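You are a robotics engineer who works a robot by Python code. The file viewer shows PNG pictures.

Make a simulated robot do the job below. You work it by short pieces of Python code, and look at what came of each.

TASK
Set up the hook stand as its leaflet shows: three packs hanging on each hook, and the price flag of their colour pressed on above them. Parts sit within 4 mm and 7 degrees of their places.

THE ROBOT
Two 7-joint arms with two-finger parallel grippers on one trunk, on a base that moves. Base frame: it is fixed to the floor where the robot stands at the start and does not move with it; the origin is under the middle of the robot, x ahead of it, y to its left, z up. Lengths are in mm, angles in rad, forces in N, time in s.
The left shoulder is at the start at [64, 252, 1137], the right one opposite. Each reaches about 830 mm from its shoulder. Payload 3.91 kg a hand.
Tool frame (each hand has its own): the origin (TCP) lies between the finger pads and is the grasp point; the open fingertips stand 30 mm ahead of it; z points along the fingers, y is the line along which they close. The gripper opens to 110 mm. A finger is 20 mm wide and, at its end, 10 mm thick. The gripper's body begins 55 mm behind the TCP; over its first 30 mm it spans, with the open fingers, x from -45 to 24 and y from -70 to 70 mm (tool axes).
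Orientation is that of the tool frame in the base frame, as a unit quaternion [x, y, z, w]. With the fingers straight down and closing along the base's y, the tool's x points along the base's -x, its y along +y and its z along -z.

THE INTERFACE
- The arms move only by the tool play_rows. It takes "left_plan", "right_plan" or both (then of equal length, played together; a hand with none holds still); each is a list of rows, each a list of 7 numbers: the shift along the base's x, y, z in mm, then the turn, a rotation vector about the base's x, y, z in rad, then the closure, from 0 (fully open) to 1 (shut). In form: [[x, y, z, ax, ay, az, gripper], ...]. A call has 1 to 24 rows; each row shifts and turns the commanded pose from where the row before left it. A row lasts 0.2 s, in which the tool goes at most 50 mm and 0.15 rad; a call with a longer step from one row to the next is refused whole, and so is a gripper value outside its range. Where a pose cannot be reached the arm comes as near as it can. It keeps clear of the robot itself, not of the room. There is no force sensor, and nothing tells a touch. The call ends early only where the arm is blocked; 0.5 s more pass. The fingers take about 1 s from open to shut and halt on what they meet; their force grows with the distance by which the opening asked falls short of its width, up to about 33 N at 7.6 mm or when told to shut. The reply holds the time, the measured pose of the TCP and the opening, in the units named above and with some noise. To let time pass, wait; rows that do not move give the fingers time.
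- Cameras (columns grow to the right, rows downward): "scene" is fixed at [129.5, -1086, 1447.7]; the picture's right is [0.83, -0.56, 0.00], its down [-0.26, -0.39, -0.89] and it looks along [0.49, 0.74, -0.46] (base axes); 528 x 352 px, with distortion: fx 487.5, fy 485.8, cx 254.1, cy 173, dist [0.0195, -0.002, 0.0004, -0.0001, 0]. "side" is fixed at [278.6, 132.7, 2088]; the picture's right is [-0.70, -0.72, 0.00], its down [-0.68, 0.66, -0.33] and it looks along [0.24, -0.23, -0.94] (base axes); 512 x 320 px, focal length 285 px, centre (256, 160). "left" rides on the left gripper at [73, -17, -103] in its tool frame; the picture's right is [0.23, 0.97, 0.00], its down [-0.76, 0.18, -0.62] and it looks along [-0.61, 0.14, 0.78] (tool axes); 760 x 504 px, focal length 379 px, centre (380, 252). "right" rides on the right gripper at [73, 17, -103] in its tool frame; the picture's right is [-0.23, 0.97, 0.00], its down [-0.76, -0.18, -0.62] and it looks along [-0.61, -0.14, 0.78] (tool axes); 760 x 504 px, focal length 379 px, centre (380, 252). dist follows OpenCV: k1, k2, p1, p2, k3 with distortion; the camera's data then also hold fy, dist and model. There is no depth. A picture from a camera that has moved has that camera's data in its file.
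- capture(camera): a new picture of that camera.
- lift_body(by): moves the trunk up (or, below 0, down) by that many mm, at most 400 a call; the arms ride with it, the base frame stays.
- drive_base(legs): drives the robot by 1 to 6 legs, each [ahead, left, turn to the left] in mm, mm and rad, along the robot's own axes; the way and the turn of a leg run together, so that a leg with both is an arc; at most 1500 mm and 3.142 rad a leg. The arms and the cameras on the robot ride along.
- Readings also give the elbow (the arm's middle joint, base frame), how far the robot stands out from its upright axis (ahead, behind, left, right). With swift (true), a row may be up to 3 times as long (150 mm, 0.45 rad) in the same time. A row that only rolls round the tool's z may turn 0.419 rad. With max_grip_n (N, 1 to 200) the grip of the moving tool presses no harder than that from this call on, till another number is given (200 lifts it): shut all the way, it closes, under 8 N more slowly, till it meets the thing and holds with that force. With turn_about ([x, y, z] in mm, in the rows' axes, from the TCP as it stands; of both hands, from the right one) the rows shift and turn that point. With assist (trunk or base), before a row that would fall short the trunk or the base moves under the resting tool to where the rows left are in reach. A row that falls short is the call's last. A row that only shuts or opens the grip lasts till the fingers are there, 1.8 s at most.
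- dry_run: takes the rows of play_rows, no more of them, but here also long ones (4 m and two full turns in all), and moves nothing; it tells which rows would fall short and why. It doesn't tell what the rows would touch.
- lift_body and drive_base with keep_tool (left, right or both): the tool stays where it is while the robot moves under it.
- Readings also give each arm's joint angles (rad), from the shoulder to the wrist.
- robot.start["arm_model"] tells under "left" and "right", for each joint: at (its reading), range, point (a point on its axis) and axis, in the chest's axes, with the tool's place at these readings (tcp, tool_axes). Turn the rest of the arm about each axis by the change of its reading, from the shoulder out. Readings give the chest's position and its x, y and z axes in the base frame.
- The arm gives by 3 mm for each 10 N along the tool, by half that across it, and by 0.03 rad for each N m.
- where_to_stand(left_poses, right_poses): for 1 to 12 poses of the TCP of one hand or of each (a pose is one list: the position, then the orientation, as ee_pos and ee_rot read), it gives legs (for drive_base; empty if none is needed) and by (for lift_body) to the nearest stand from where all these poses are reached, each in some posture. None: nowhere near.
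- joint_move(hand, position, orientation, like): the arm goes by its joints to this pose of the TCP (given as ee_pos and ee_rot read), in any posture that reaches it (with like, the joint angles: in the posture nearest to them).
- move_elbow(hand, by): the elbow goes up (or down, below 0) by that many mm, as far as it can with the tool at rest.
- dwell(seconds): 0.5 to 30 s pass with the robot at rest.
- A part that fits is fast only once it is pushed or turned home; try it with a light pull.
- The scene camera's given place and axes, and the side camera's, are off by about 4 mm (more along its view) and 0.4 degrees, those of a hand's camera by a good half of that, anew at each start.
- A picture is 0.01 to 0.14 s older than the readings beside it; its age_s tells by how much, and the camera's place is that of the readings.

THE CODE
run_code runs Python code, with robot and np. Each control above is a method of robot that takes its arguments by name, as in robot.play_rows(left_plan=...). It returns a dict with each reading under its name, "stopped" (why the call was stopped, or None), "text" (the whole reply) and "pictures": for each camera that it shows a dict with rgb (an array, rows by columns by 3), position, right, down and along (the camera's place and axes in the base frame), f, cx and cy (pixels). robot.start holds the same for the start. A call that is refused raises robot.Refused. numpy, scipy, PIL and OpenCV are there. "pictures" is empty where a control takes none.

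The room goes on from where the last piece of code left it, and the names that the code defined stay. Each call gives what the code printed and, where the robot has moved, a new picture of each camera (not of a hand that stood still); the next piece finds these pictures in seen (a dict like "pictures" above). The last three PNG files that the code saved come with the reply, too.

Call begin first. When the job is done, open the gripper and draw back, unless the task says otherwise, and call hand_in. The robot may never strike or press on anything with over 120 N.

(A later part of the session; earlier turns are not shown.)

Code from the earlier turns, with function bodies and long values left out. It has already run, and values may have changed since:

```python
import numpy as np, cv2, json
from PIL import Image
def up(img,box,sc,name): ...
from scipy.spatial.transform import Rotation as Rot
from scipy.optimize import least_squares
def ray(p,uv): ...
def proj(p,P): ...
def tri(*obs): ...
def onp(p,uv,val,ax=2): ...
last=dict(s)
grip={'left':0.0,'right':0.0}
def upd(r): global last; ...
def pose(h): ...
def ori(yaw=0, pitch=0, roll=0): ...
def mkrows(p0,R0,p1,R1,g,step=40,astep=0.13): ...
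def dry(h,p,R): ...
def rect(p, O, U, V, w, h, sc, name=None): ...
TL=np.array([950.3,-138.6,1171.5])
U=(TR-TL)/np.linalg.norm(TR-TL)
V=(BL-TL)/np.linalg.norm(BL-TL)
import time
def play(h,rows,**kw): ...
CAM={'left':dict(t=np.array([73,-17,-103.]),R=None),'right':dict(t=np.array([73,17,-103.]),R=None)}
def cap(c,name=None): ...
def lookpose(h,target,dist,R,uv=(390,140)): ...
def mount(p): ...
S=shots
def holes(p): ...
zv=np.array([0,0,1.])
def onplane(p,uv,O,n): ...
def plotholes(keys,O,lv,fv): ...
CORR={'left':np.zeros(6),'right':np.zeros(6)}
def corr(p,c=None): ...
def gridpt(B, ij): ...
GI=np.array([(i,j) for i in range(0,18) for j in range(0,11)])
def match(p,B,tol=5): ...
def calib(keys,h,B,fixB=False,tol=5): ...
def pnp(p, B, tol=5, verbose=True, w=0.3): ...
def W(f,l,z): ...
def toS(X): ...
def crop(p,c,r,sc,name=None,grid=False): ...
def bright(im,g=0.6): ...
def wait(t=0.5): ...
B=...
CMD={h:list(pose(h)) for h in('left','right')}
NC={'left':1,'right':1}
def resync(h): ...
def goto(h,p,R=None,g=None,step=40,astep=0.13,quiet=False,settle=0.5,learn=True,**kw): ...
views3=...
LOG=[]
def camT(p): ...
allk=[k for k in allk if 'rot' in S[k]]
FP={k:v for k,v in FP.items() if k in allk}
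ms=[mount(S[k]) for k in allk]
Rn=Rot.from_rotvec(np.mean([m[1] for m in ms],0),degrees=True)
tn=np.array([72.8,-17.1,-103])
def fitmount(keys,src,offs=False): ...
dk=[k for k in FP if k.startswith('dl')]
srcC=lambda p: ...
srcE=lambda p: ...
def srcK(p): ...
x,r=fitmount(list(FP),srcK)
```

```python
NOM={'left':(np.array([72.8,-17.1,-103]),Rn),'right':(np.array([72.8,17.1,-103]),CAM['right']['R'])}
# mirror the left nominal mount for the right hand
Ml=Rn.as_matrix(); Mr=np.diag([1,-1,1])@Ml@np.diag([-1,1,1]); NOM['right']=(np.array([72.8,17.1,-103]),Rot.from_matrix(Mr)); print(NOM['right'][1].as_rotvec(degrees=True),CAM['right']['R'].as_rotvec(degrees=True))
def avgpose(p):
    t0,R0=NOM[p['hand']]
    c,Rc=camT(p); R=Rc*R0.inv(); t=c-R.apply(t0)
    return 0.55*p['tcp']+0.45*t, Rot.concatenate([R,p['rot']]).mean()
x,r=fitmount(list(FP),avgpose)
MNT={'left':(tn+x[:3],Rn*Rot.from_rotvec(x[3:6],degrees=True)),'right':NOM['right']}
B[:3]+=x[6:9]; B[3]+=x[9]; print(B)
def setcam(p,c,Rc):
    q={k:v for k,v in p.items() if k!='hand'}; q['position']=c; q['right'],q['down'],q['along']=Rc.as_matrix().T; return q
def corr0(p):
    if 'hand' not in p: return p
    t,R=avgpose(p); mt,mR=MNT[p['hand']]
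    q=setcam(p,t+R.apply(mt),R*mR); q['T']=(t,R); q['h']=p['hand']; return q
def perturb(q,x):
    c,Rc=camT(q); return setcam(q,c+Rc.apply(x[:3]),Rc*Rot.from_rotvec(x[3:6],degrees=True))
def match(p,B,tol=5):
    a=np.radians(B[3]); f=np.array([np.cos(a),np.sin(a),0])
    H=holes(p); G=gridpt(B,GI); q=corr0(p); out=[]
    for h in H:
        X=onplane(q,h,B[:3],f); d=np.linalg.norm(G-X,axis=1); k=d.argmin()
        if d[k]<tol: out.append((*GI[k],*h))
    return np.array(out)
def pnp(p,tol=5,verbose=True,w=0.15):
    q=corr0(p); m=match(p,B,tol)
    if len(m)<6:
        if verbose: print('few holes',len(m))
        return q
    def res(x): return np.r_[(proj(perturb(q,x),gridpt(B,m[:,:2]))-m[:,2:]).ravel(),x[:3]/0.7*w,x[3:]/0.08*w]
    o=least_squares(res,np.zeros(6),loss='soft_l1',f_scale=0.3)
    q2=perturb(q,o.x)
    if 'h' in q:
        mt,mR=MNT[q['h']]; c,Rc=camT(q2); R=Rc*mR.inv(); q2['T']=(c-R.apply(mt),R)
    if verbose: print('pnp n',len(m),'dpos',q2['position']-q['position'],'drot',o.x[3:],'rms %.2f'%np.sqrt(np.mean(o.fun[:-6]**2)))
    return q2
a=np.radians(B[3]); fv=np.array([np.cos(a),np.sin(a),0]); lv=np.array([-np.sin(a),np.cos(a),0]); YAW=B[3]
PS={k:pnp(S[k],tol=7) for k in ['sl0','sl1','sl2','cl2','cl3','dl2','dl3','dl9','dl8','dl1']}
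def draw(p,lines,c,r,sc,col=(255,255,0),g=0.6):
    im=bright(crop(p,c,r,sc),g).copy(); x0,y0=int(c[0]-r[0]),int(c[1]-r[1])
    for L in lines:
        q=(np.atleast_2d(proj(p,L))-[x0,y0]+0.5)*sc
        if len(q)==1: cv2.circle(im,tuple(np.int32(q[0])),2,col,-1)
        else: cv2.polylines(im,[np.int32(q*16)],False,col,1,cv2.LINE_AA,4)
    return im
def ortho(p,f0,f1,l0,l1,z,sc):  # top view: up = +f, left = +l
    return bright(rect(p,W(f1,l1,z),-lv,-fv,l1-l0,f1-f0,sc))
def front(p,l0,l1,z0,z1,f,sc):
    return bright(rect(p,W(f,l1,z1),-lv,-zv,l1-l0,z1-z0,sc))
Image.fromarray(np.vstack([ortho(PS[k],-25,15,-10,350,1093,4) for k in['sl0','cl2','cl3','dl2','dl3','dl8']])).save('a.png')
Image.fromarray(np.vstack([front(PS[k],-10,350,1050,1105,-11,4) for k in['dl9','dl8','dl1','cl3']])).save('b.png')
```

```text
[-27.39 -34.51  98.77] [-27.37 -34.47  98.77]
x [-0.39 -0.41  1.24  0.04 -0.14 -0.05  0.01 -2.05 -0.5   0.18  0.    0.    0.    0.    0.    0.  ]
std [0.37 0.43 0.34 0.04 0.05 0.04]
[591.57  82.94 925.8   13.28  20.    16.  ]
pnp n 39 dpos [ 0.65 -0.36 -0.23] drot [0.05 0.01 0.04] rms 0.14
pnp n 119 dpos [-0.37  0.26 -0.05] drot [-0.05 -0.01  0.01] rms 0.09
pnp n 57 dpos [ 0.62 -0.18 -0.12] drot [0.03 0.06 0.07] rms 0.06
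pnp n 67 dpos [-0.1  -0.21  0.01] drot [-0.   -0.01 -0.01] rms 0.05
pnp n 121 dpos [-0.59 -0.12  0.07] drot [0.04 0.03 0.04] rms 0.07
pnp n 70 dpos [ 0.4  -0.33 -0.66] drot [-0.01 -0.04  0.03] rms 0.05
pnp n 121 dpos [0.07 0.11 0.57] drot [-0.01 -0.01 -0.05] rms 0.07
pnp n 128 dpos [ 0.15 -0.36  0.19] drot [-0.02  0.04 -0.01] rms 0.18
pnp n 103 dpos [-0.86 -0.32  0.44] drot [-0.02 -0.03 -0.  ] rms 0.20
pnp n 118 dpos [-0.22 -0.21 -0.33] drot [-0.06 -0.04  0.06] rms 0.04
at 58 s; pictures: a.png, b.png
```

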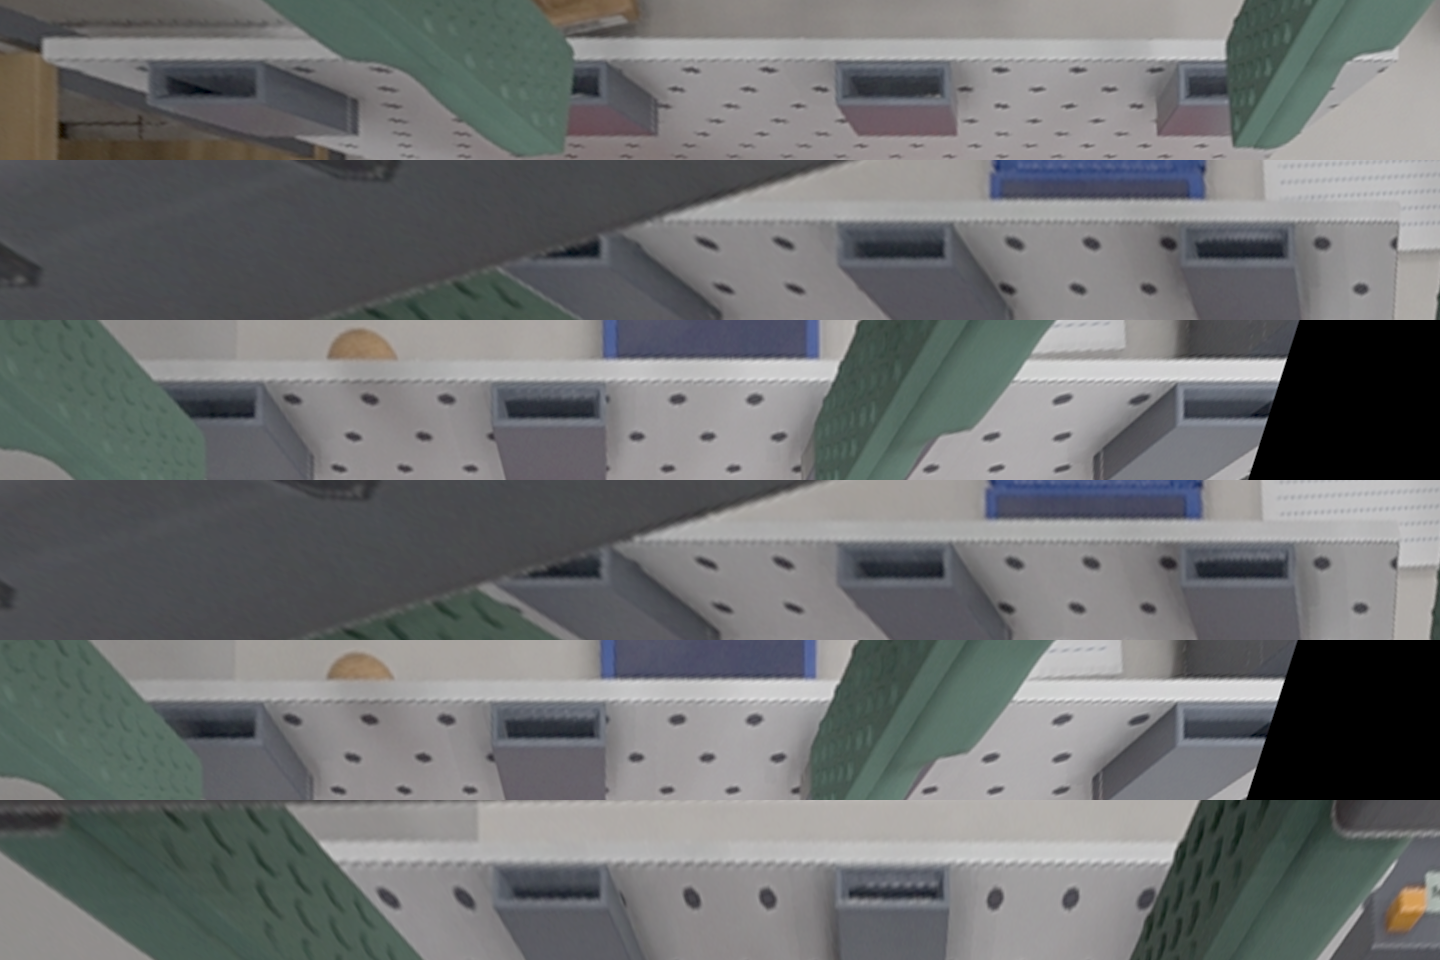

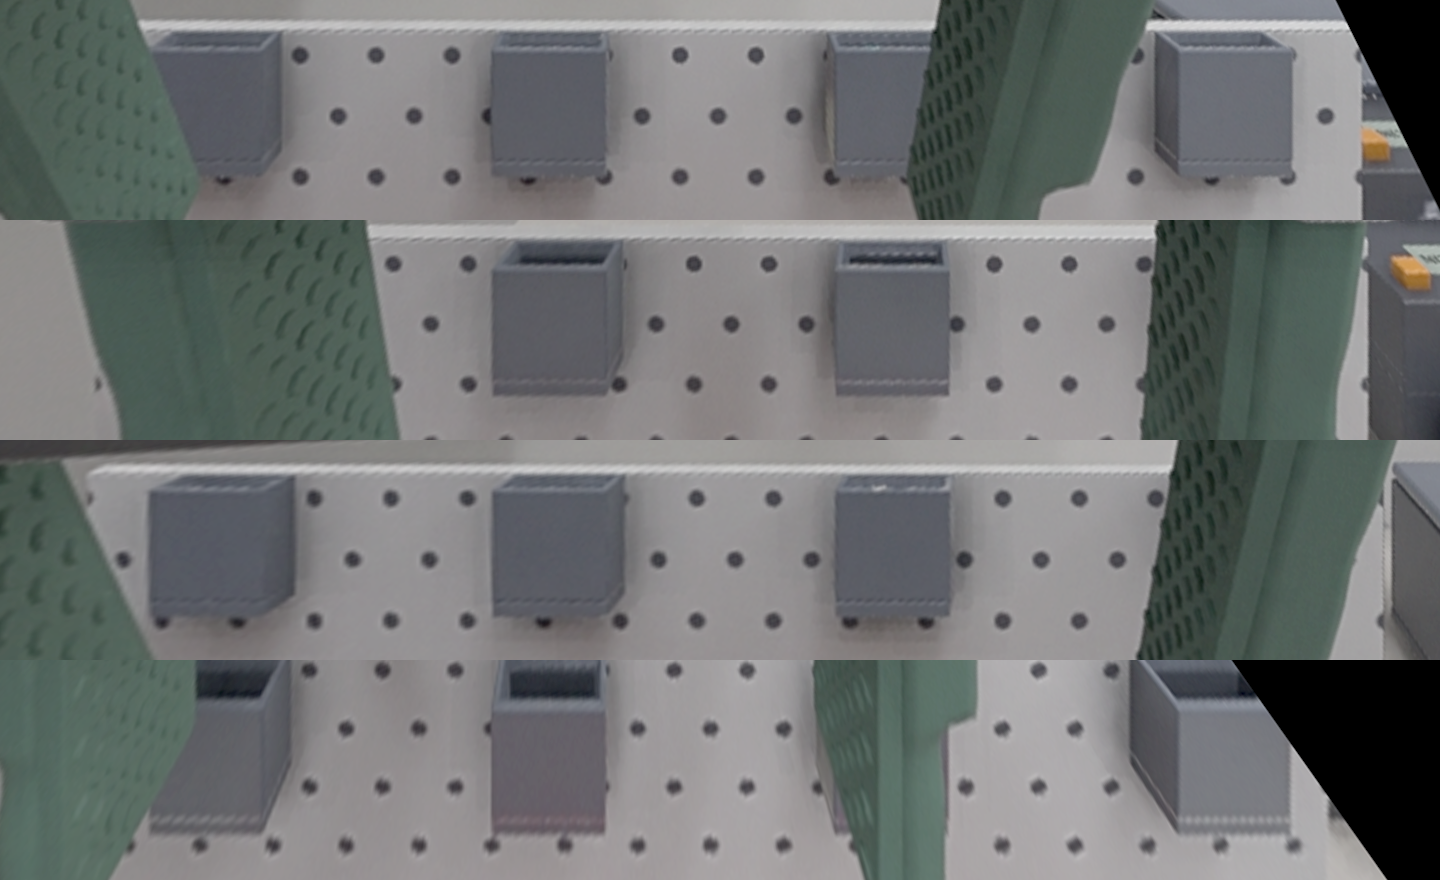

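```python
PL=np.array([298.4,212.55,126.7,40.85])  # pocket centres, red blue yellow green
def goto(h,p,R=None,g=None,step=40,astep=0.13,quiet=False,settle=0.5,gain=0.5,**kw):
    p=np.array(p,float)
    p0,R0=CMD[h]
    if R is None: R=R0
    if g is not None: grip[h]=g
    rows=mkrows(p0,R0,p,R,grip[h],step,astep)
    r=play(h,rows,**kw)
    if settle: wait(settle)
    p1,R1=pose(h); e=p1-p; er=(R1*R.inv())
    CMD[h]=[p,R]
    bad=bool(r['stopped']) or not r['text'].startswith('time_s'); r['bad']=bad
    if bad or (gain and (np.linalg.norm(e)>7 or er.magnitude()>0.04)):
        print('!! resync',h,e,np.degrees(er.magnitude())); resync(h); r['bad']=True
    elif gain and settle:
        CMD[h]=[p+gain*e,Rot.from_rotvec(gain*er.as_rotvec())*R]
    if not quiet: print(h,'at S',toS(p1),'err',np.array([e@fv,e@lv,e[2]]),'ang',er.as_rotvec(degrees=True),'gap',last[h+'_finger_gap'])
    return r
resync('left');resync('right')
goto('left',[400,280,1250],ori(0,10))
goto('left',[300,330,1260],ori(0,0))
goto('right',[300,-330,1260],ori(0,0))
print(last['text'])
sd=cap('side'); sc=cap('scene')
print('origin',toS([0,0,0]))
for nm,uv,z in[('counter FR',(375,38),905),('counter BL',(80,224),905),('base wall',(336,113),0),('base wall2',(380,131),0),('door',(512,140),0),('door2',(440,190),0),('shelf',(85,255),600),('shelf',(85,255),900)]:
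    print(nm,toS(onp(sd,uv,z)))
print(toS(onp(sc,(8,128),905)),toS(onp(sc,(360,340),905)))
```

```text
left at S [-142.85  234.35 1250.1 ] err [-1.68 -1.45  0.1 ] ang [-0.05  0.24  0.57] gap 110.0
!! resync left [ 48.4 -24.   -5.3] 4.814827688680225
left at S [-185.42  272.96 1254.7 ] err [ 41.59 -34.48  -5.3 ] ang [ 0.   -4.81  0.  ] gap 110.0
right at S [-376.42 -333.38 1261.8 ] err [2.21 1.53 1.8 ] ang [0.46 0.11 0.23] gap 110.0
time_s: 63.4
left_ee_pos: [348.1, 305.6, 1255.1]
left_ee_rot: [0.0, 0.999, 0.0, 0.043]
left_finger_gap: 110.0
left_joint angles: [2.943, 1.044, -1.606, 1.93, 2.229, -2.019, 1.033]
left_elbow: [184.6, 526.2, 1278.7]
right_ee_pos: [301.8, -328.0, 1261.8]
right_ee_rot: [-0.002, 1.0, 0.004, -0.001]
right_finger_gap: 110.0
right_joint angles: [0.335, 2.096, 0.955, 1.965, -0.714, 1.955, -2.269]
right_elbow: [108.6, -526.7, 1314.5]
trunk travel left (down, up): [-395.0, 119.0]
robot x, y, heading: [-1.6, -0.5, -0.004]
stands out: [387.0, 293.0, 593.0, 605.0]
chest position: [48.0, -0.0, 1139.9]
chest axes: [[0.8884, 0.0, -0.459], [0.0, 1.0, 0.0], [0.459, 0.0, 0.8884]]
origin [-594.8    55.18    0.  ]
counter FR [ -230.71 -1125.39   905.  ]
counter BL [386.7  388.63 905.  ]
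base wall [ -235.67 -1198.22     0.  ]
base wall2 [ -609.31 -1242.72     0.  ]
door [-1528.53 -1734.29     0.  ]
door2 [-1189.98 -1036.71     0.  ]
shelf [434.07 555.22 600.  ]
shelf [287.45 467.54 900.  ]
[-237.88  390.73  905.  ] [-237.19 -793.2   905.  ]
at 63 s; pictures: scene, right, left, side
```

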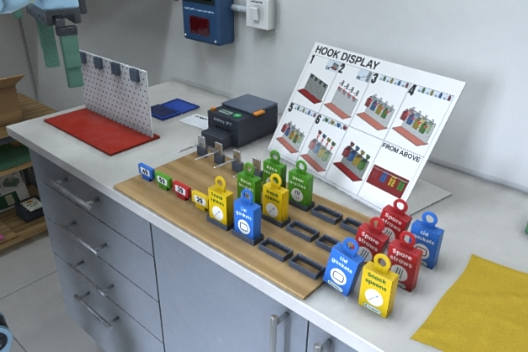

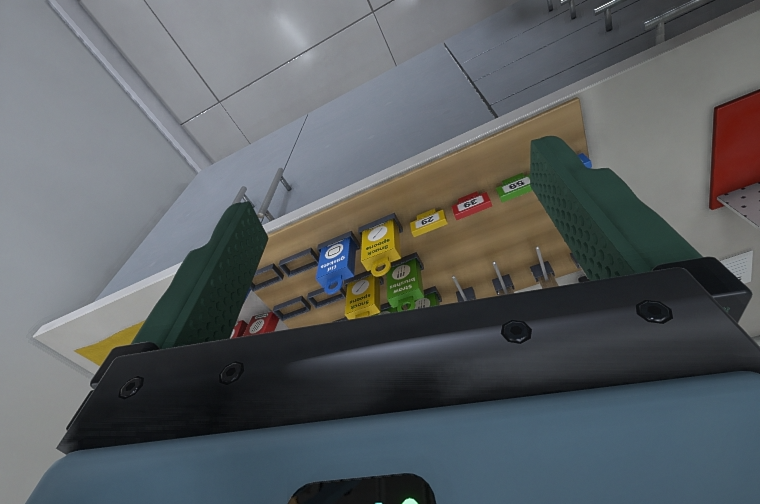

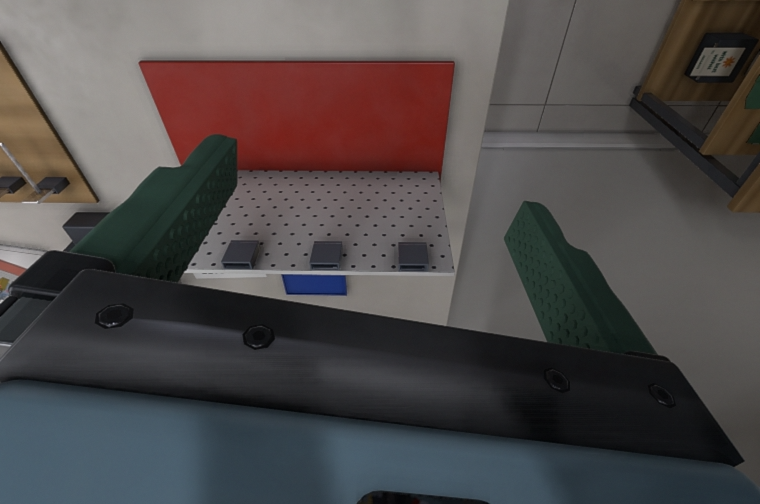

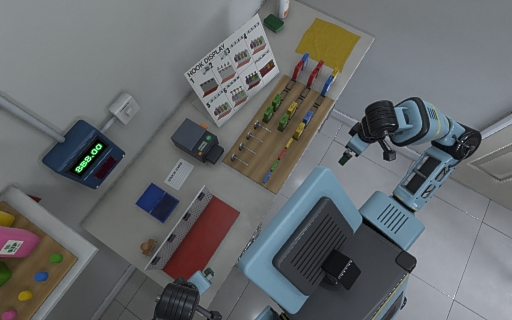

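```python
def basepose():
    x,y,th=last['robot x, y, heading']; s_=toS([x,y,0]); return s_[0],s_[1],np.degrees(th)
def drive(f,l,yaw=None,**kw):
    if yaw is None: yaw=YAW
    x,y,th=last['robot x, y, heading']; T=W(f,l,0); d=T[:2]-[x,y]
    dth=np.radians(yaw)-th; legs=[]
    if abs(dth)>0.015: legs.append([0,0,float(dth)]); th+=dth
    c,s_=np.cos(th),np.sin(th)
    legs.append([float(c*d[0]+s_*d[1]),float(-s_*d[0]+c*d[1]),0])
    r=upd(robot.drive_base(legs=legs,**kw))
    if r['stopped'] or not r['text'].startswith('time_s'): print('DRIVE',r['stopped'],r['text'][:r['text'].find('time_s')])
    wait(0.5); resync('left'); resync('right')
    print('base',np.array(basepose()),'out',last['stands out'])
    return r
t0=time.time()
r=drive(-605,-250); print(r['text']); print(time.time()-t0)
```

```text
base [-603.82 -248.98   13.69] out [387.0, 293.0, 593.0, 606.0]
time_s: 67.3
left_ee_pos: [332.0, 78.3, 1255.5]
left_ee_rot: [-0.117, 0.992, 0.007, 0.044]
left_finger_gap: 110.0
left_joint angles: [2.943, 1.044, -1.606, 1.93, 2.227, -2.019, 1.033]
left_elbow: [125.0, 255.2, 1280.2]
right_ee_pos: [433.0, -547.3, 1263.2]
right_ee_rot: [-0.119, 0.993, 0.004, -0.001]
right_finger_gap: 110.0
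right_joint angles: [0.335, 2.098, 0.955, 1.963, -0.714, 1.955, -2.269]
right_elbow: [291.3, -789.0, 1316.5]
trunk travel left (down, up): [-394.0, 120.0]
robot x, y, heading: [61.2, -298.6, 0.239]
stands out: [387.0, 293.0, 592.0, 606.0]
chest position: [110.0, -288.7, 1139.9]
chest axes: [[0.864, 0.2075, -0.4588], [-0.2331, 0.9724, 0.0008], [0.4464, 0.1063, 0.8885]]
2.4605541229248047
at 68 s; pictures: scene, right, left, side
```

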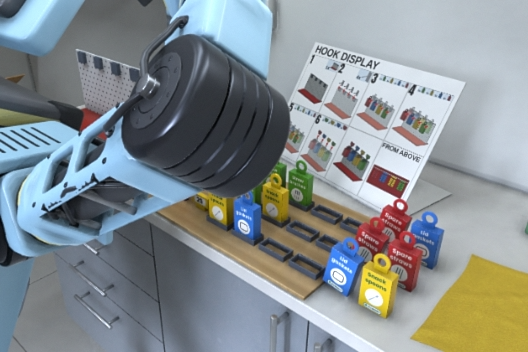

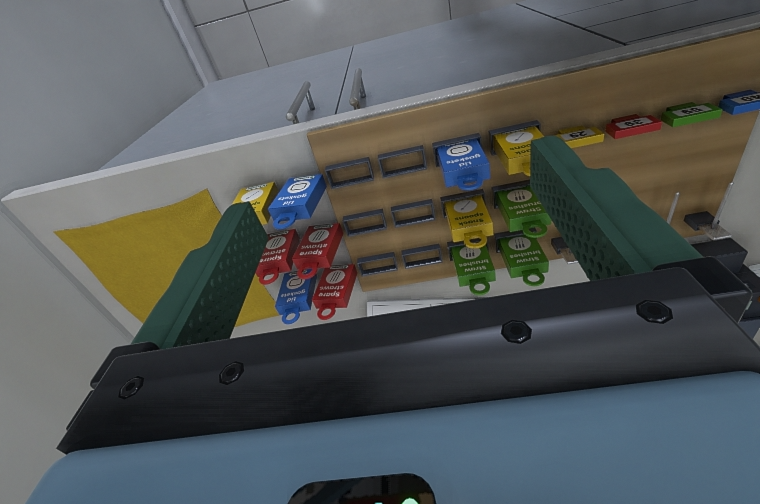

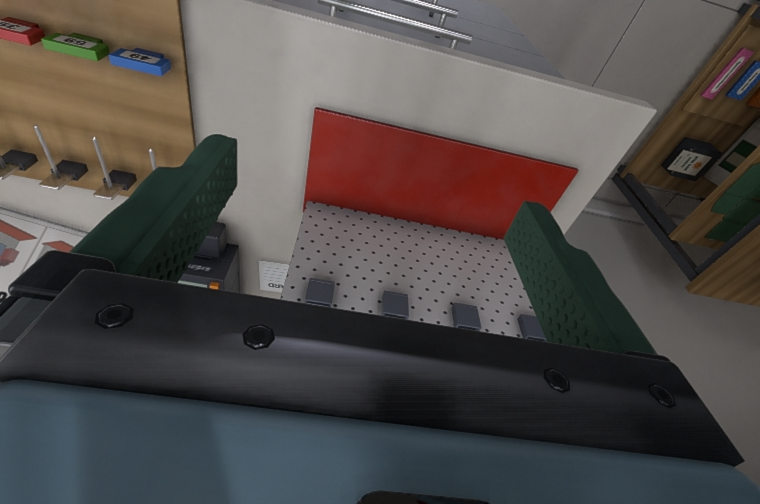

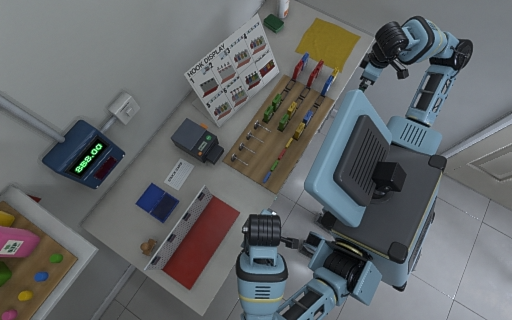

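```python
p=cap('left'); q=pnp(p)
panel=TL+356*U+229*V; print(toS(panel))
goto('right',W(-60,-600,1180),ori(3,35))
R=ori(3,42); P=lookpose('right',panel,200,R,uv=(390,110)); print(toS(P)); 
n=np.cross(U,V); n/=np.linalg.norm(n); n*=np.sign(n[2])
for sy in(-65,65): print('tip clearance',(P+R.apply([0,sy,30])-TL)@n)
print('cam',toS(P+R.apply(MNT['right'][0])))
print(dry('right',P,R))
```

```text
pnp n 112 dpos [-0.13 -0.73  0.05] drot [ 0.04 -0.03 -0.01] rms 0.05
[ 122.89 -626.59  969.45]
right at S [ -59.23 -604.09 1181.  ] err [ 0.77 -4.09  1.  ] ang [0.09 0.09 0.15] gap 110.0
[  72.32 -624.59 1041.66]
tip clearance 51.1395267630757
tip clearance 50.62638521223088
cam [ -45.68 -585.81 1069.5 ]
every row is in reach
at 71 s; pictures: scene, right, side
```

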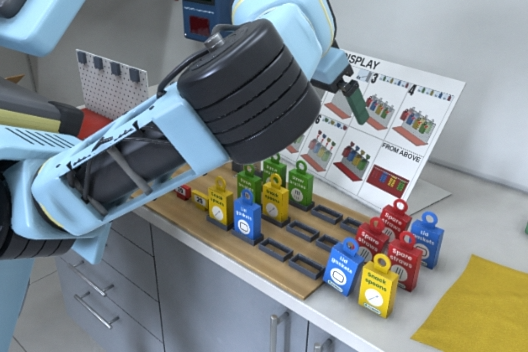

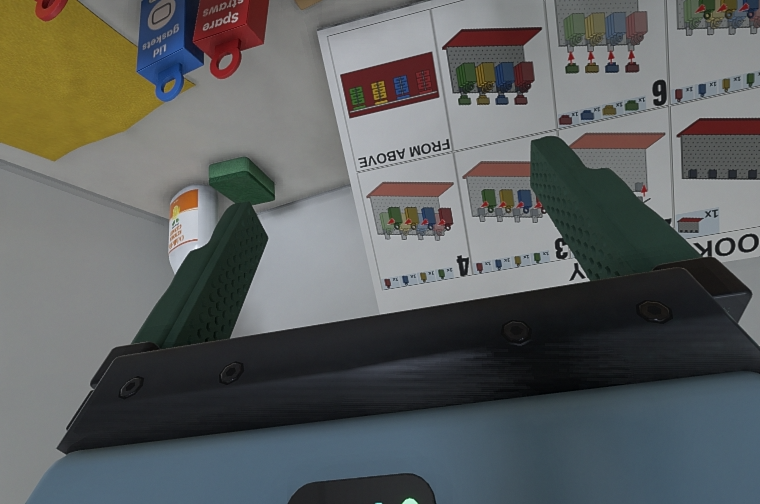

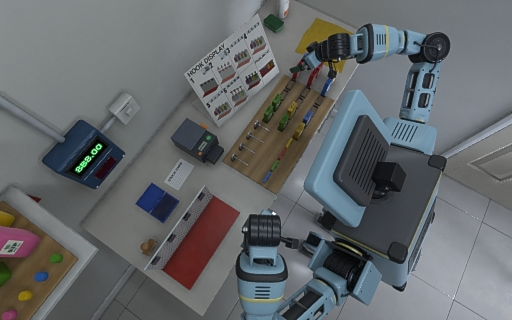

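```python
goto('right',W(72,-628,1120),R)
goto('right',W(80,-630,1056),R)
p=corr0(cap('right','l3'))
im=rect(p,panel-55*U-32*V,U,V,110,64,13,'a.png')
goto('right',W(90,-535,1100),ori(3,33))
p=corr0(cap('right','l4'))
im=rect(p,panel-160*U-65*V,U,V,110,100,11,'b.png')
goto('right',W(40,-560,1180),ori(10,25))
```

```text
right at S [  73.43 -626.67 1119.3 ] err [ 1.43  1.33 -0.7 ] ang [ 0.09 -0.09 -0.02] gap 110.0
right at S [  80.48 -629.87 1055.1 ] err [ 0.48  0.13 -0.9 ] ang [ 0.09 -0.09 -0.02] gap 110.0
right at S [  90.1  -535.15 1101.3 ] err [ 0.1  -0.15  1.3 ] ang [-0.04 -0.03 -0.02] gap 110.0
right at S [  38.69 -559.69 1179.1 ] err [-1.31  0.31 -0.9 ] ang [ 0.    0.19 -0.01] gap 110.0
at 77 s; pictures: scene, right, side, a.png, b.png
```

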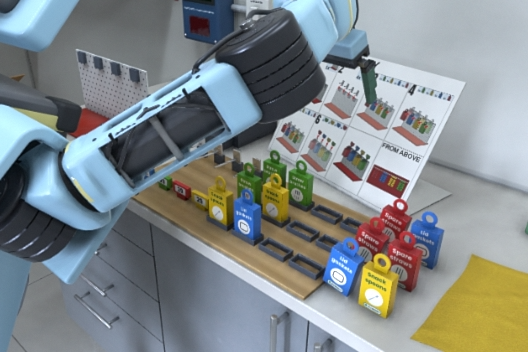

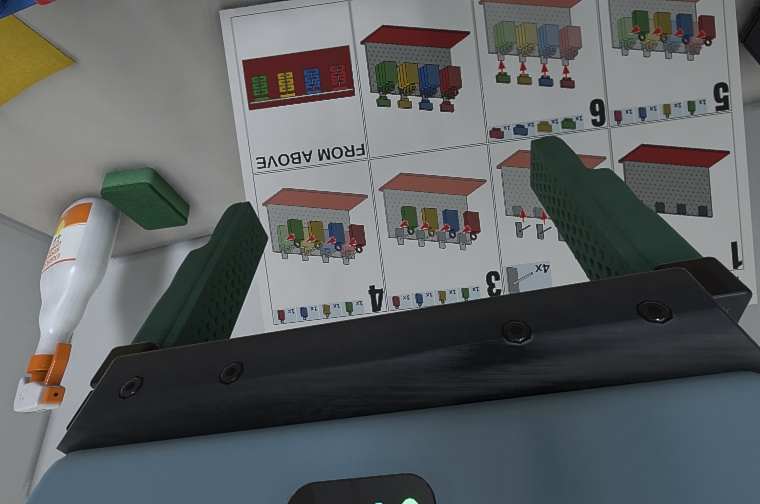

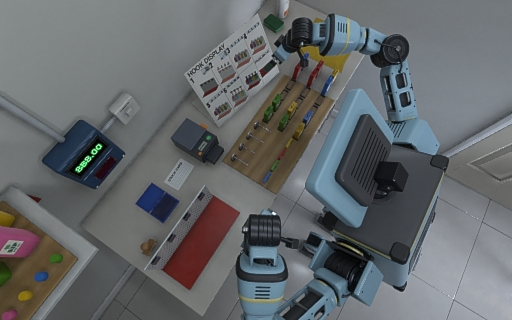

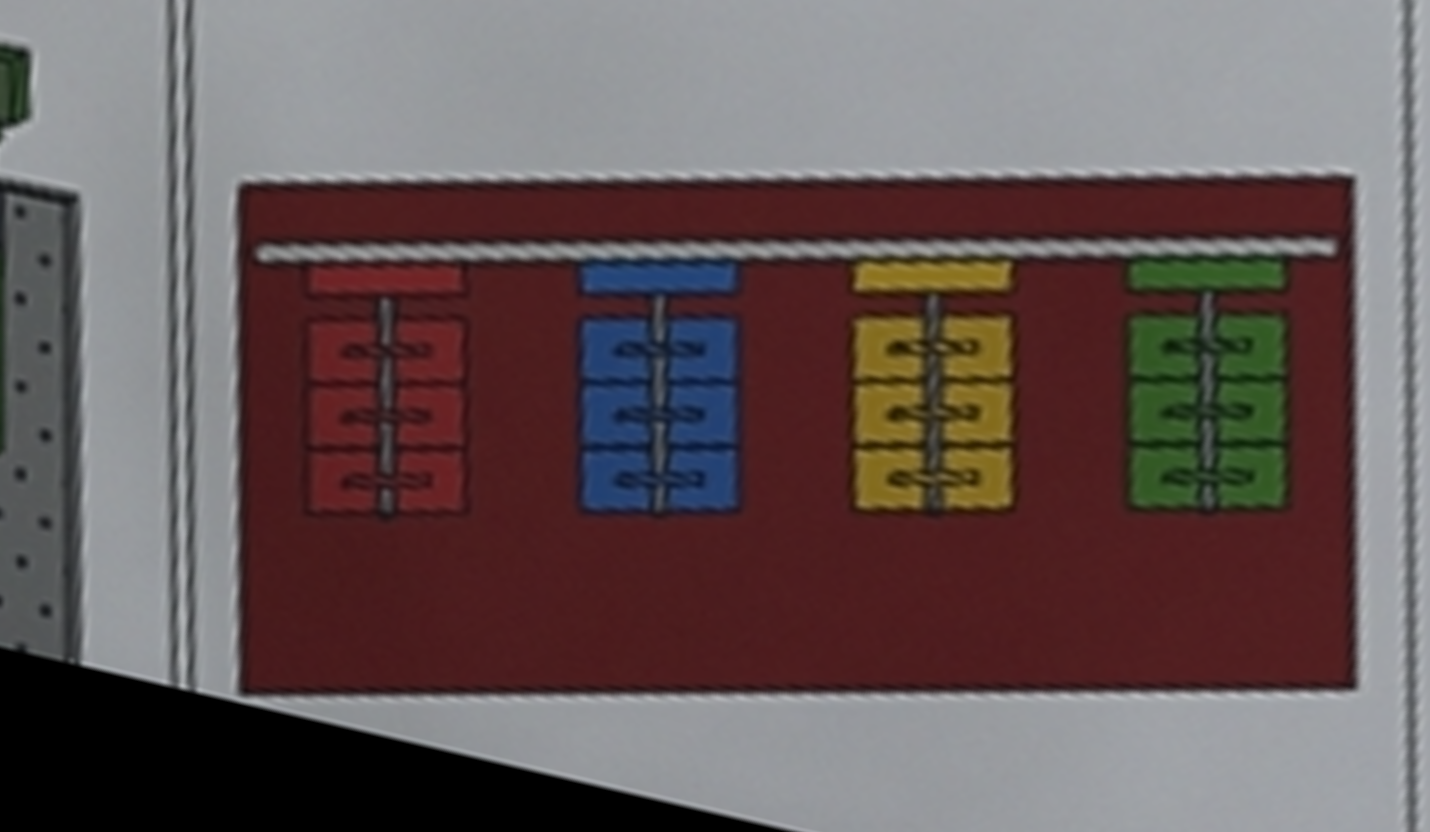

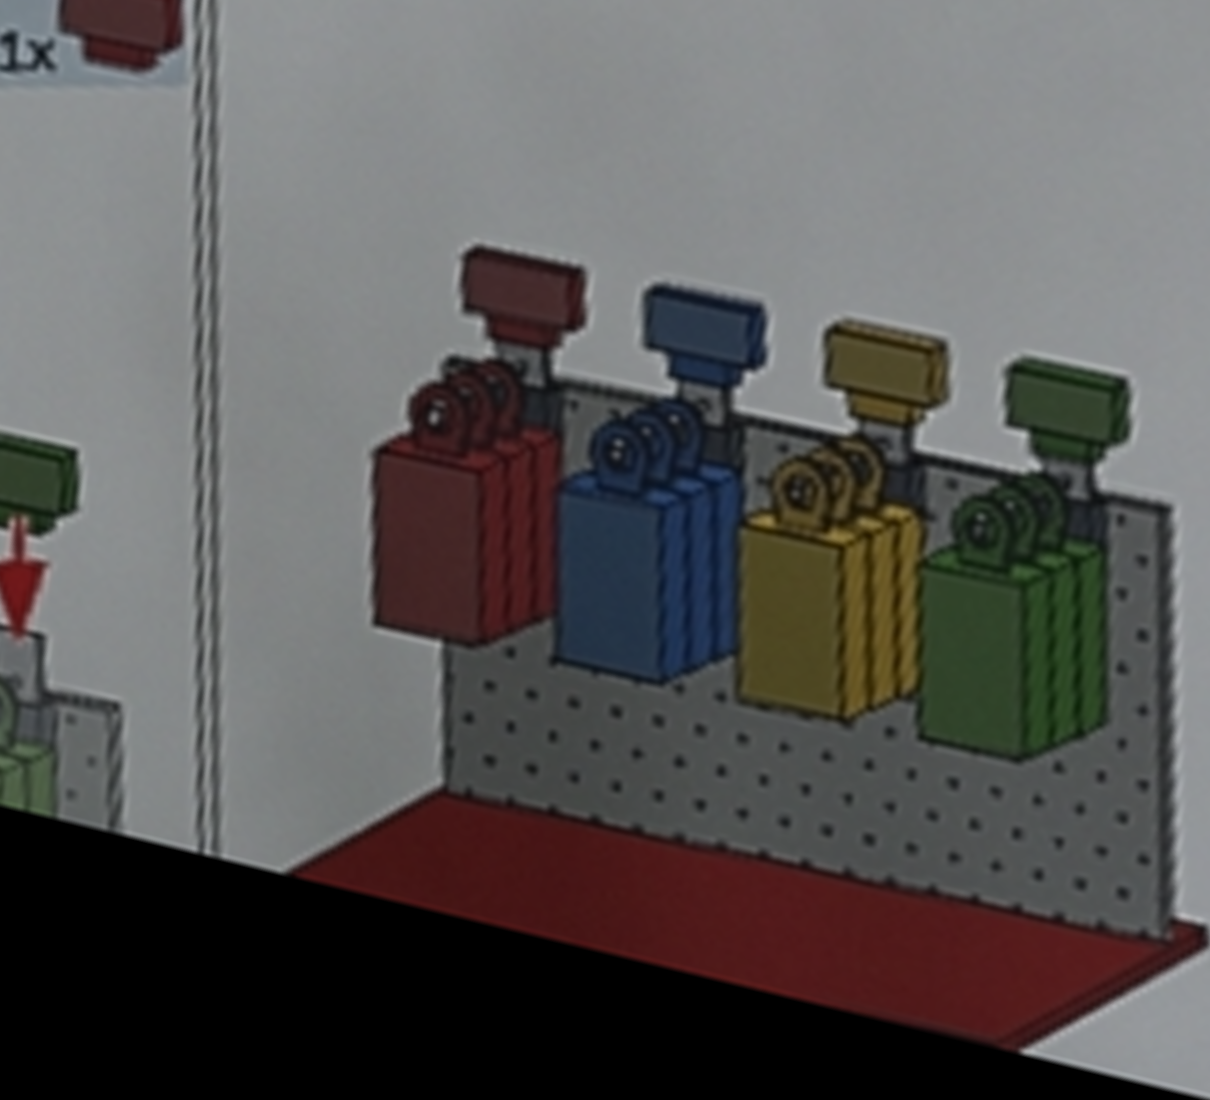

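```python
PF=np.array([-28.4,-48.7,-69.0])
def oS(yaw=0,pitch=0,roll=0): return ori(YAW+yaw,pitch,roll)
vs=[('pa',W(-20,-800,1130),oS(0,-5)),('pb',W(-130,-790,1120),oS(0,15)),('pc',W(-20,-500,1130),oS(0,-5)),('pd',W(-130,-490,1120),oS(0,15)),('ha',W(-20,-310,1080),oS(10,0)),('hb',W(-90,-310,1050),oS(10,25)),('fa',W(-140,-300,1050),oS(10,-5))]
for nm,P,R in vs:
    t=dry('right',P,R)
    if 'every row' in t:
        if nm in('pa','pc','ha'): goto('right',[P[0],P[1],1150],R,quiet=True,settle=0)
        goto('right',P,R); cap('right',nm)
    else: print(nm,t)
def sheet(keys,name,rows=360):
    ims=[S[k]['rgb'][:rows] for k in keys if k in S]
    while len(ims)%2: ims.append(ims[0]*0)
    Image.fromarray(bright(np.vstack([np.hstack(ims[i:i+2]) for i in range(0,len(ims),2)]),0.8)).save(name)
sheet(['pa','pb','pc','pd'],'a.png'); sheet(['ha','hb','fa'],'b.png')
```

```text
pa right hand would fall short: row 4, 5 (row 4: joint 7 at its end (1 is at the shoulder); short by 30.0 mm and 0.07 rad; another posture of the arm reaches the last pose; with assist the robot looks for a place from which the rows are in reach)
right at S [-128.75 -791.12 1118.1 ] err [ 1.25 -1.12 -1.9 ] ang [ 0.   -0.04 -0.08] gap 110.0
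pc right hand would fall short: row 6 (row 6: joint 2 at its end (1 is at the shoulder); short by 4.0 mm and 0.0 rad; another posture of the arm reaches the last pose; with assist the robot looks for a place from which the rows are in reach)
right at S [-127.81 -490.7  1118.4 ] err [ 2.19 -0.7  -1.6 ] ang [ 0.   -0.04 -0.08] gap 110.0
ha right hand would fall short: row 3, 4 (row 3: joint 2 at its end (1 is at the shoulder); short by 52.0 mm and 0.07 rad; another posture of the arm reaches the last pose; with assist the robot looks for a place from which the rows are in reach)
hb right hand would fall short: row 4 (row 4: joint 2 at its end (1 is at the shoulder); short by 46.0 mm and 0.052 rad; another posture of the arm reaches the last pose; with assist the robot looks for a place from which the rows are in reach)
fa right hand would fall short: row 3, 4 (row 3: joint 2 at its end (1 is at the shoulder); short by 27.0 mm and 0.052 rad; another posture of the arm reaches the last pose; with assist the robot looks for a place from which the rows are in reach)
Traceback (most recent call last):
  File "code23", line 15, in <module>
    sheet(['pa','pb','pc','pd'],'a.png'); sheet(['ha','hb','fa'],'b.png')
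                                          ~~~~~^^^^^^^^^^^^^^^^^^^^^^^^^^
  File "code23", line 14, in sheet
    Image.fromarray(bright(np.vstack([np.hstack(ims[i:i+2]) for i in range(0,len(ims),2)]),0.8)).save(name)
                           ~~~~~~~~~^^^^^^^^^^^^^^^^^^^^^^^^^^^^^^^^^^^^^^^^^^^^^^^^^^^^^^
ValueError: need at least one array to concatenate
at 82 s; pictures: scene, right, side, a.png
```

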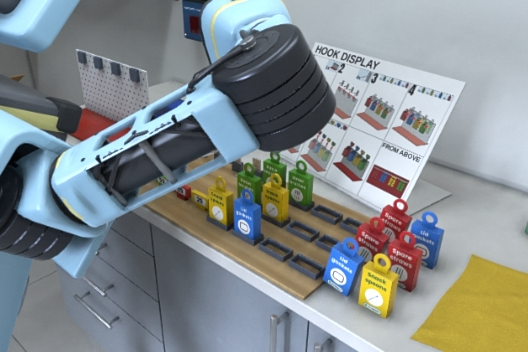

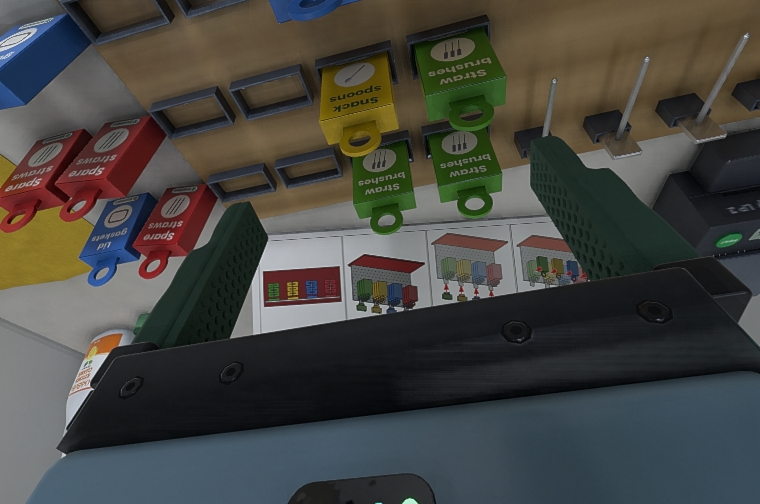

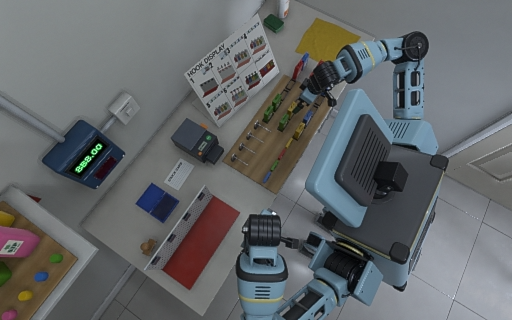

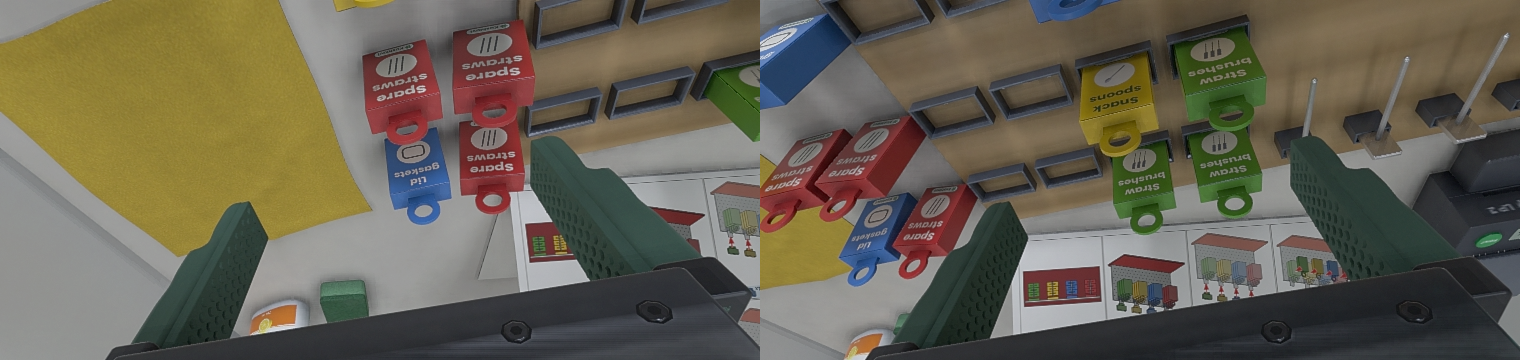

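```python
goto('right',W(-150,-520,1180),oS(0,10))
print(last['chest position'],last['chest axes'])
r=upd(robot.lift_body(by=90)); wait(); resync('left'); resync('right'); print(last['text'])
AM=robot.start['arm_model']
def chest():
    return np.array(last['chest position']),np.array(last['chest axes'])
def fk_chest(h,q):
    m=AM[h]; R=np.eye(3); t=np.zeros(3); pts=[]
    for i in range(7):
        ax=np.array(m['axis'][i]); ax/=np.linalg.norm(ax); pt=np.array(m['point'][i])
        pts.append(R@pt+t)
        Ri=Rot.from_rotvec(ax*(q[i]-m['at'][i])).as_matrix(); ti=pt-Ri@pt
        t=R@ti+t; R=R@Ri
    return R@np.array(m['tcp'])+t,R@np.array(m['tool_axes']).T,np.array(pts)
for h in('left','right'):
    c,A=chest(); t,R,pts=fk_chest(h,last[h+'_joint angles'])
    print(h,c+A.T@t,c+A@t,last[h+'_ee_pos'],(Rot.from_matrix(A.T@R)*pose(h)[1].inv()).magnitude())
```

```text
right at S [-149.94 -521.75 1181.3 ] err [ 0.06 -1.75  1.3 ] ang [-0.1  -0.18 -0.03] gap 110.0
[107.4, -287.3, 1144.6] [[0.8674, 0.2079, -0.4521], [-0.2331, 0.9725, 0.0], [0.4396, 0.1054, 0.892]]
time_s: 86.0
left_ee_pos: [331.9, 80.4, 1343.8]
left_ee_rot: [-0.117, 0.992, 0.005, 0.043]
left_finger_gap: 110.0
left_joint angles: [2.538, 1.009, -1.538, 1.862, 2.11, -2.007, 0.983]
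left_elbow: [114.5, 244.0, 1376.2]
right_ee_pos: [565.4, -457.4, 1271.0]
right_ee_rot: [-0.116, 0.99, 0.01, 0.085]
right_finger_gap: 110.0
right_joint angles: [-0.257, 2.436, 0.756, 1.772, -0.946, 1.36, -2.424]
right_elbow: [332.3, -700.9, 1463.1]
trunk travel left (down, up): [-490.0, 24.0]
robot x, y, heading: [61.2, -298.2, 0.239]
stands out: [485.0, 280.0, 586.0, 533.0]
chest position: [67.8, -297.2, 1242.0]
chest axes: [[0.9473, 0.2271, -0.226], [-0.2331, 0.9724, 0.0], [0.2198, 0.0527, 0.9741]]
left [ 331.48   80.4  1344.02] [ 393.17  -72.73 1499.43] [331.9, 80.4, 1343.8] 0.0023206806087821613
right [ 564.21 -457.24 1271.11] [ 381.8  -660.69 1447.3 ] [565.4, -457.4, 1271.0] 0.0011408263477977417
at 86 s; pictures: scene, right, left, side
```

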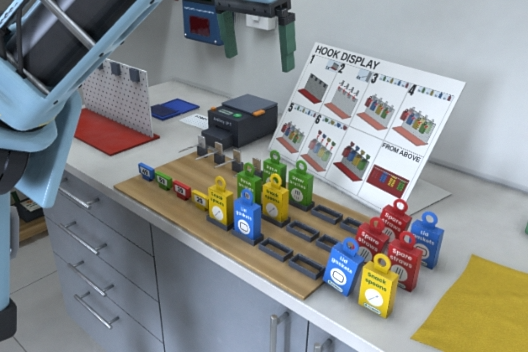

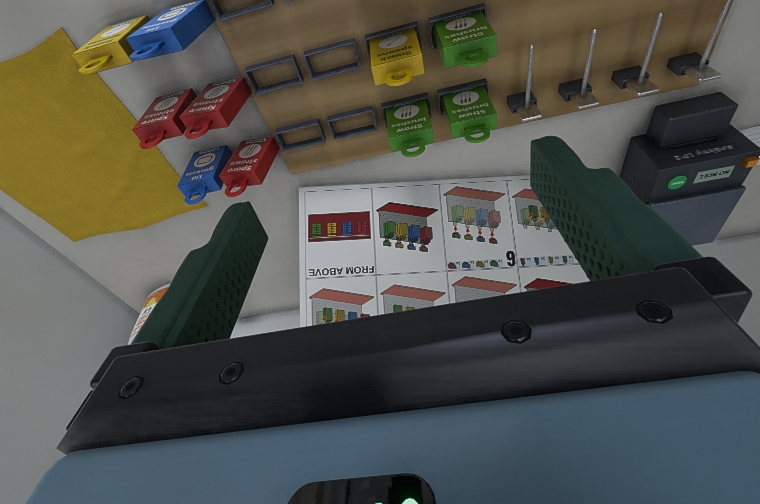

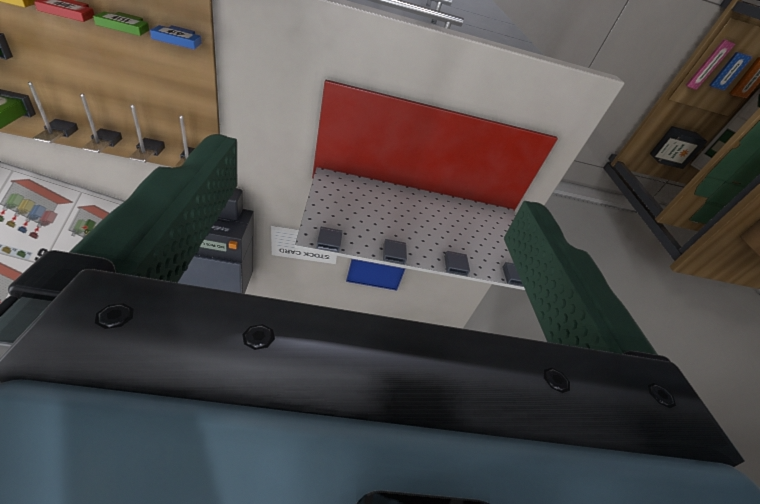

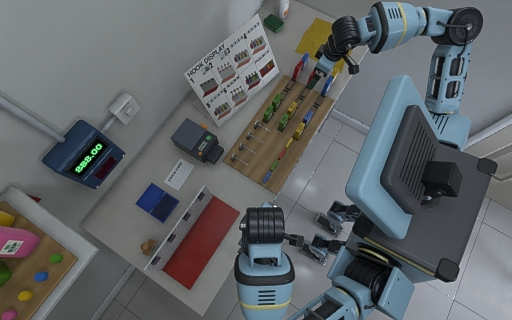

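```python
sd=cap('side'); sc=cap('scene')
up(sd['rgb'],(260,150,460,310),6,'a.png')
for uv in[(316,220),(303,250),(322,262)]:
    print(uv,toS(onp(sd,uv,0)),toS(onp(sd,uv,200)))
h1=corr0(S['h1']) if 'rot' in S['h1'] else S['h1']; pd_=corr0(S['pd']); pb_=corr0(S['pb']); pe_=corr0(cap('right','pe'))
def triS(*o):
    X,r=tri(*o); return toS(X),np.abs(np.array(r)).max()
print('rod tips',triS((h1,(302,120)),(pd_,(554,80)),(pe_,(531,46))),triS((h1,(386,101)),(pd_,(646,58)),(pe_,(595,30))),triS((h1,(474,81)),(pd_,(747,36)),(pe_,(660,14))))
print('plate top',triS((h1,(403,191)),(pd_,(627,155)),(pe_,(588,105))))
print('ring',triS((pd_,(386,219)),(pe_,(413,149))),triS((pd_,(152,267)),(pb_,(493,200))),triS((pd_,(101,274)),(pb_,(423,212))),triS((pd_,(15,220)),(pb_,(406,131))))
def ik(h,P,R,q0,c=None,A=None):
    if c is None: c,A=chest()
    Pt=A@(np.array(P)-c); Rt=A@R.as_matrix(); rg=np.array(AM[h]['range']); mid=rg.mean(1); half=(rg[:,1]-rg[:,0])/2
    def res(q):
        t,Rm,_=fk_chest(h,q)
        return np.r_[(t-Pt),Rot.from_matrix(Rm@Rt.T).as_rotvec()*200,((q-mid)/half)**3*1.0]
    o=least_squares(res,np.clip(q0,rg[:,0]+1e-3,rg[:,1]-1e-3),bounds=(rg[:,0],rg[:,1]),max_nfev=60)
    q=o.x; mar=np.min(np.r_[q-rg[:,0],rg[:,1]-q]); el=c+A.T@fk_chest(h,q)[2][3]
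    return q,np.linalg.norm(o.fun[:6]),mar,toS(el)
def iks(h,P,R,n=16):
    rg=np.array(AM[h]['range']); rng=np.random.default_rng(0); out=[]
    for i in range(n):
        q,e,m,el=ik(h,P,R,rng.uniform(rg[:,0],rg[:,1]))
        if e<1 and not any(np.abs(q-o[0]).max()<0.2 for o in out): out.append((q,e,m,el))
    for o in sorted(out,key=lambda o:-o[2]): print('  ',o[0],'mar %.2f'%o[2],'elbow',o[3])
for roll in(0,90,-90):
    print('roll',roll); iks('right',W(-80,-500,1030),oS(0,0,roll))
```

```text
(316, 220) [-512.61 -342.95    0.  ] [-491.59 -298.58  200.  ]
(303, 250) [-534.87 -111.84    0.  ] [-511.72  -89.61  200.  ]
(322, 262) [-684.2  -113.26    0.  ] [-646.75  -90.89  200.  ]
rod tips (array([ -53.3 , -368.27,  944.9 ]), np.float64(0.7)) (array([ -53.42, -305.99,  944.69]), np.float64(1.4)) (array([ -54.41, -245.27,  946.91]), np.float64(1.4))
plate top (array([  18.13, -307.04,  963.18]), np.float64(0.4))
ring (array([   3.4 , -507.03,  995.29]), np.float64(0.8)) (array([   4.99, -722.39,  994.89]), np.float64(1.4)) (array([   6.32, -777.47,  991.14]), np.float64(0.5)) (array([ -73.85, -778.  ,  992.54]), np.float64(1.4))
roll 0
   [ 1.87  0.74 -1.72  1.56 -1.52  1.46 -2.32] mar 0.54 elbow [-310.37 -702.93 1251.15]
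   [ 1.75  0.75 -1.55  1.56  1.54 -1.56  0.82] mar 0.45 elbow [-311.3  -704.24 1225.2 ]
   [ 1.56  0.72 -1.26  1.56  1.39 -1.71  0.8 ] mar 0.29 elbow [-312.84 -698.97 1181.99]
   [-0.97  2.5   0.94  1.56 -1.25  1.19 -2.37] mar 0.07 elbow [-307.88 -680.17 1324.13]
roll 90
   [ 1.87  0.74 -1.73  1.56 -1.51  1.46 -0.75] mar 0.55 elbow [-310.3  -702.74 1252.51]
   [ 2.08  0.69 -2.05  1.56  1.8  -1.28  2.36] mar 0.51 elbow [-308.66 -690.79 1300.88]
   [ 1.71  0.74 -1.49  1.56 -1.64  1.59 -0.75] mar 0.42 elbow [-311.59 -703.84 1215.8 ]
   [-0.96  2.5   0.93  1.56  1.9  -1.19  2.34] mar 0.06 elbow [-307.82 -679.4  1325.52]
   [-0.95  2.51  0.92  1.56 -1.23  1.18 -0.81] mar 0.06 elbow [-307.75 -678.29 1327.49]
roll -90
   [ 2.03  0.71 -1.97  1.56 -1.39  1.33  2.37] mar 0.60 elbow [-309.13 -695.36 1287.71]
   [ 1.65  0.74 -1.4   1.56  1.46 -1.64 -0.76] mar 0.37 elbow [-312.09 -702.73 1203.07]
   [ 1.56  0.72 -1.27  1.56 -1.75  1.71  2.38] mar 0.30 elbow [-312.77 -699.33 1183.66]
   [-0.94  2.52  0.9   1.56 -1.22  1.17  2.33] mar 0.05 elbow [-307.66 -676.39 1330.9 ]
at 86 s; pictures: a.png
```

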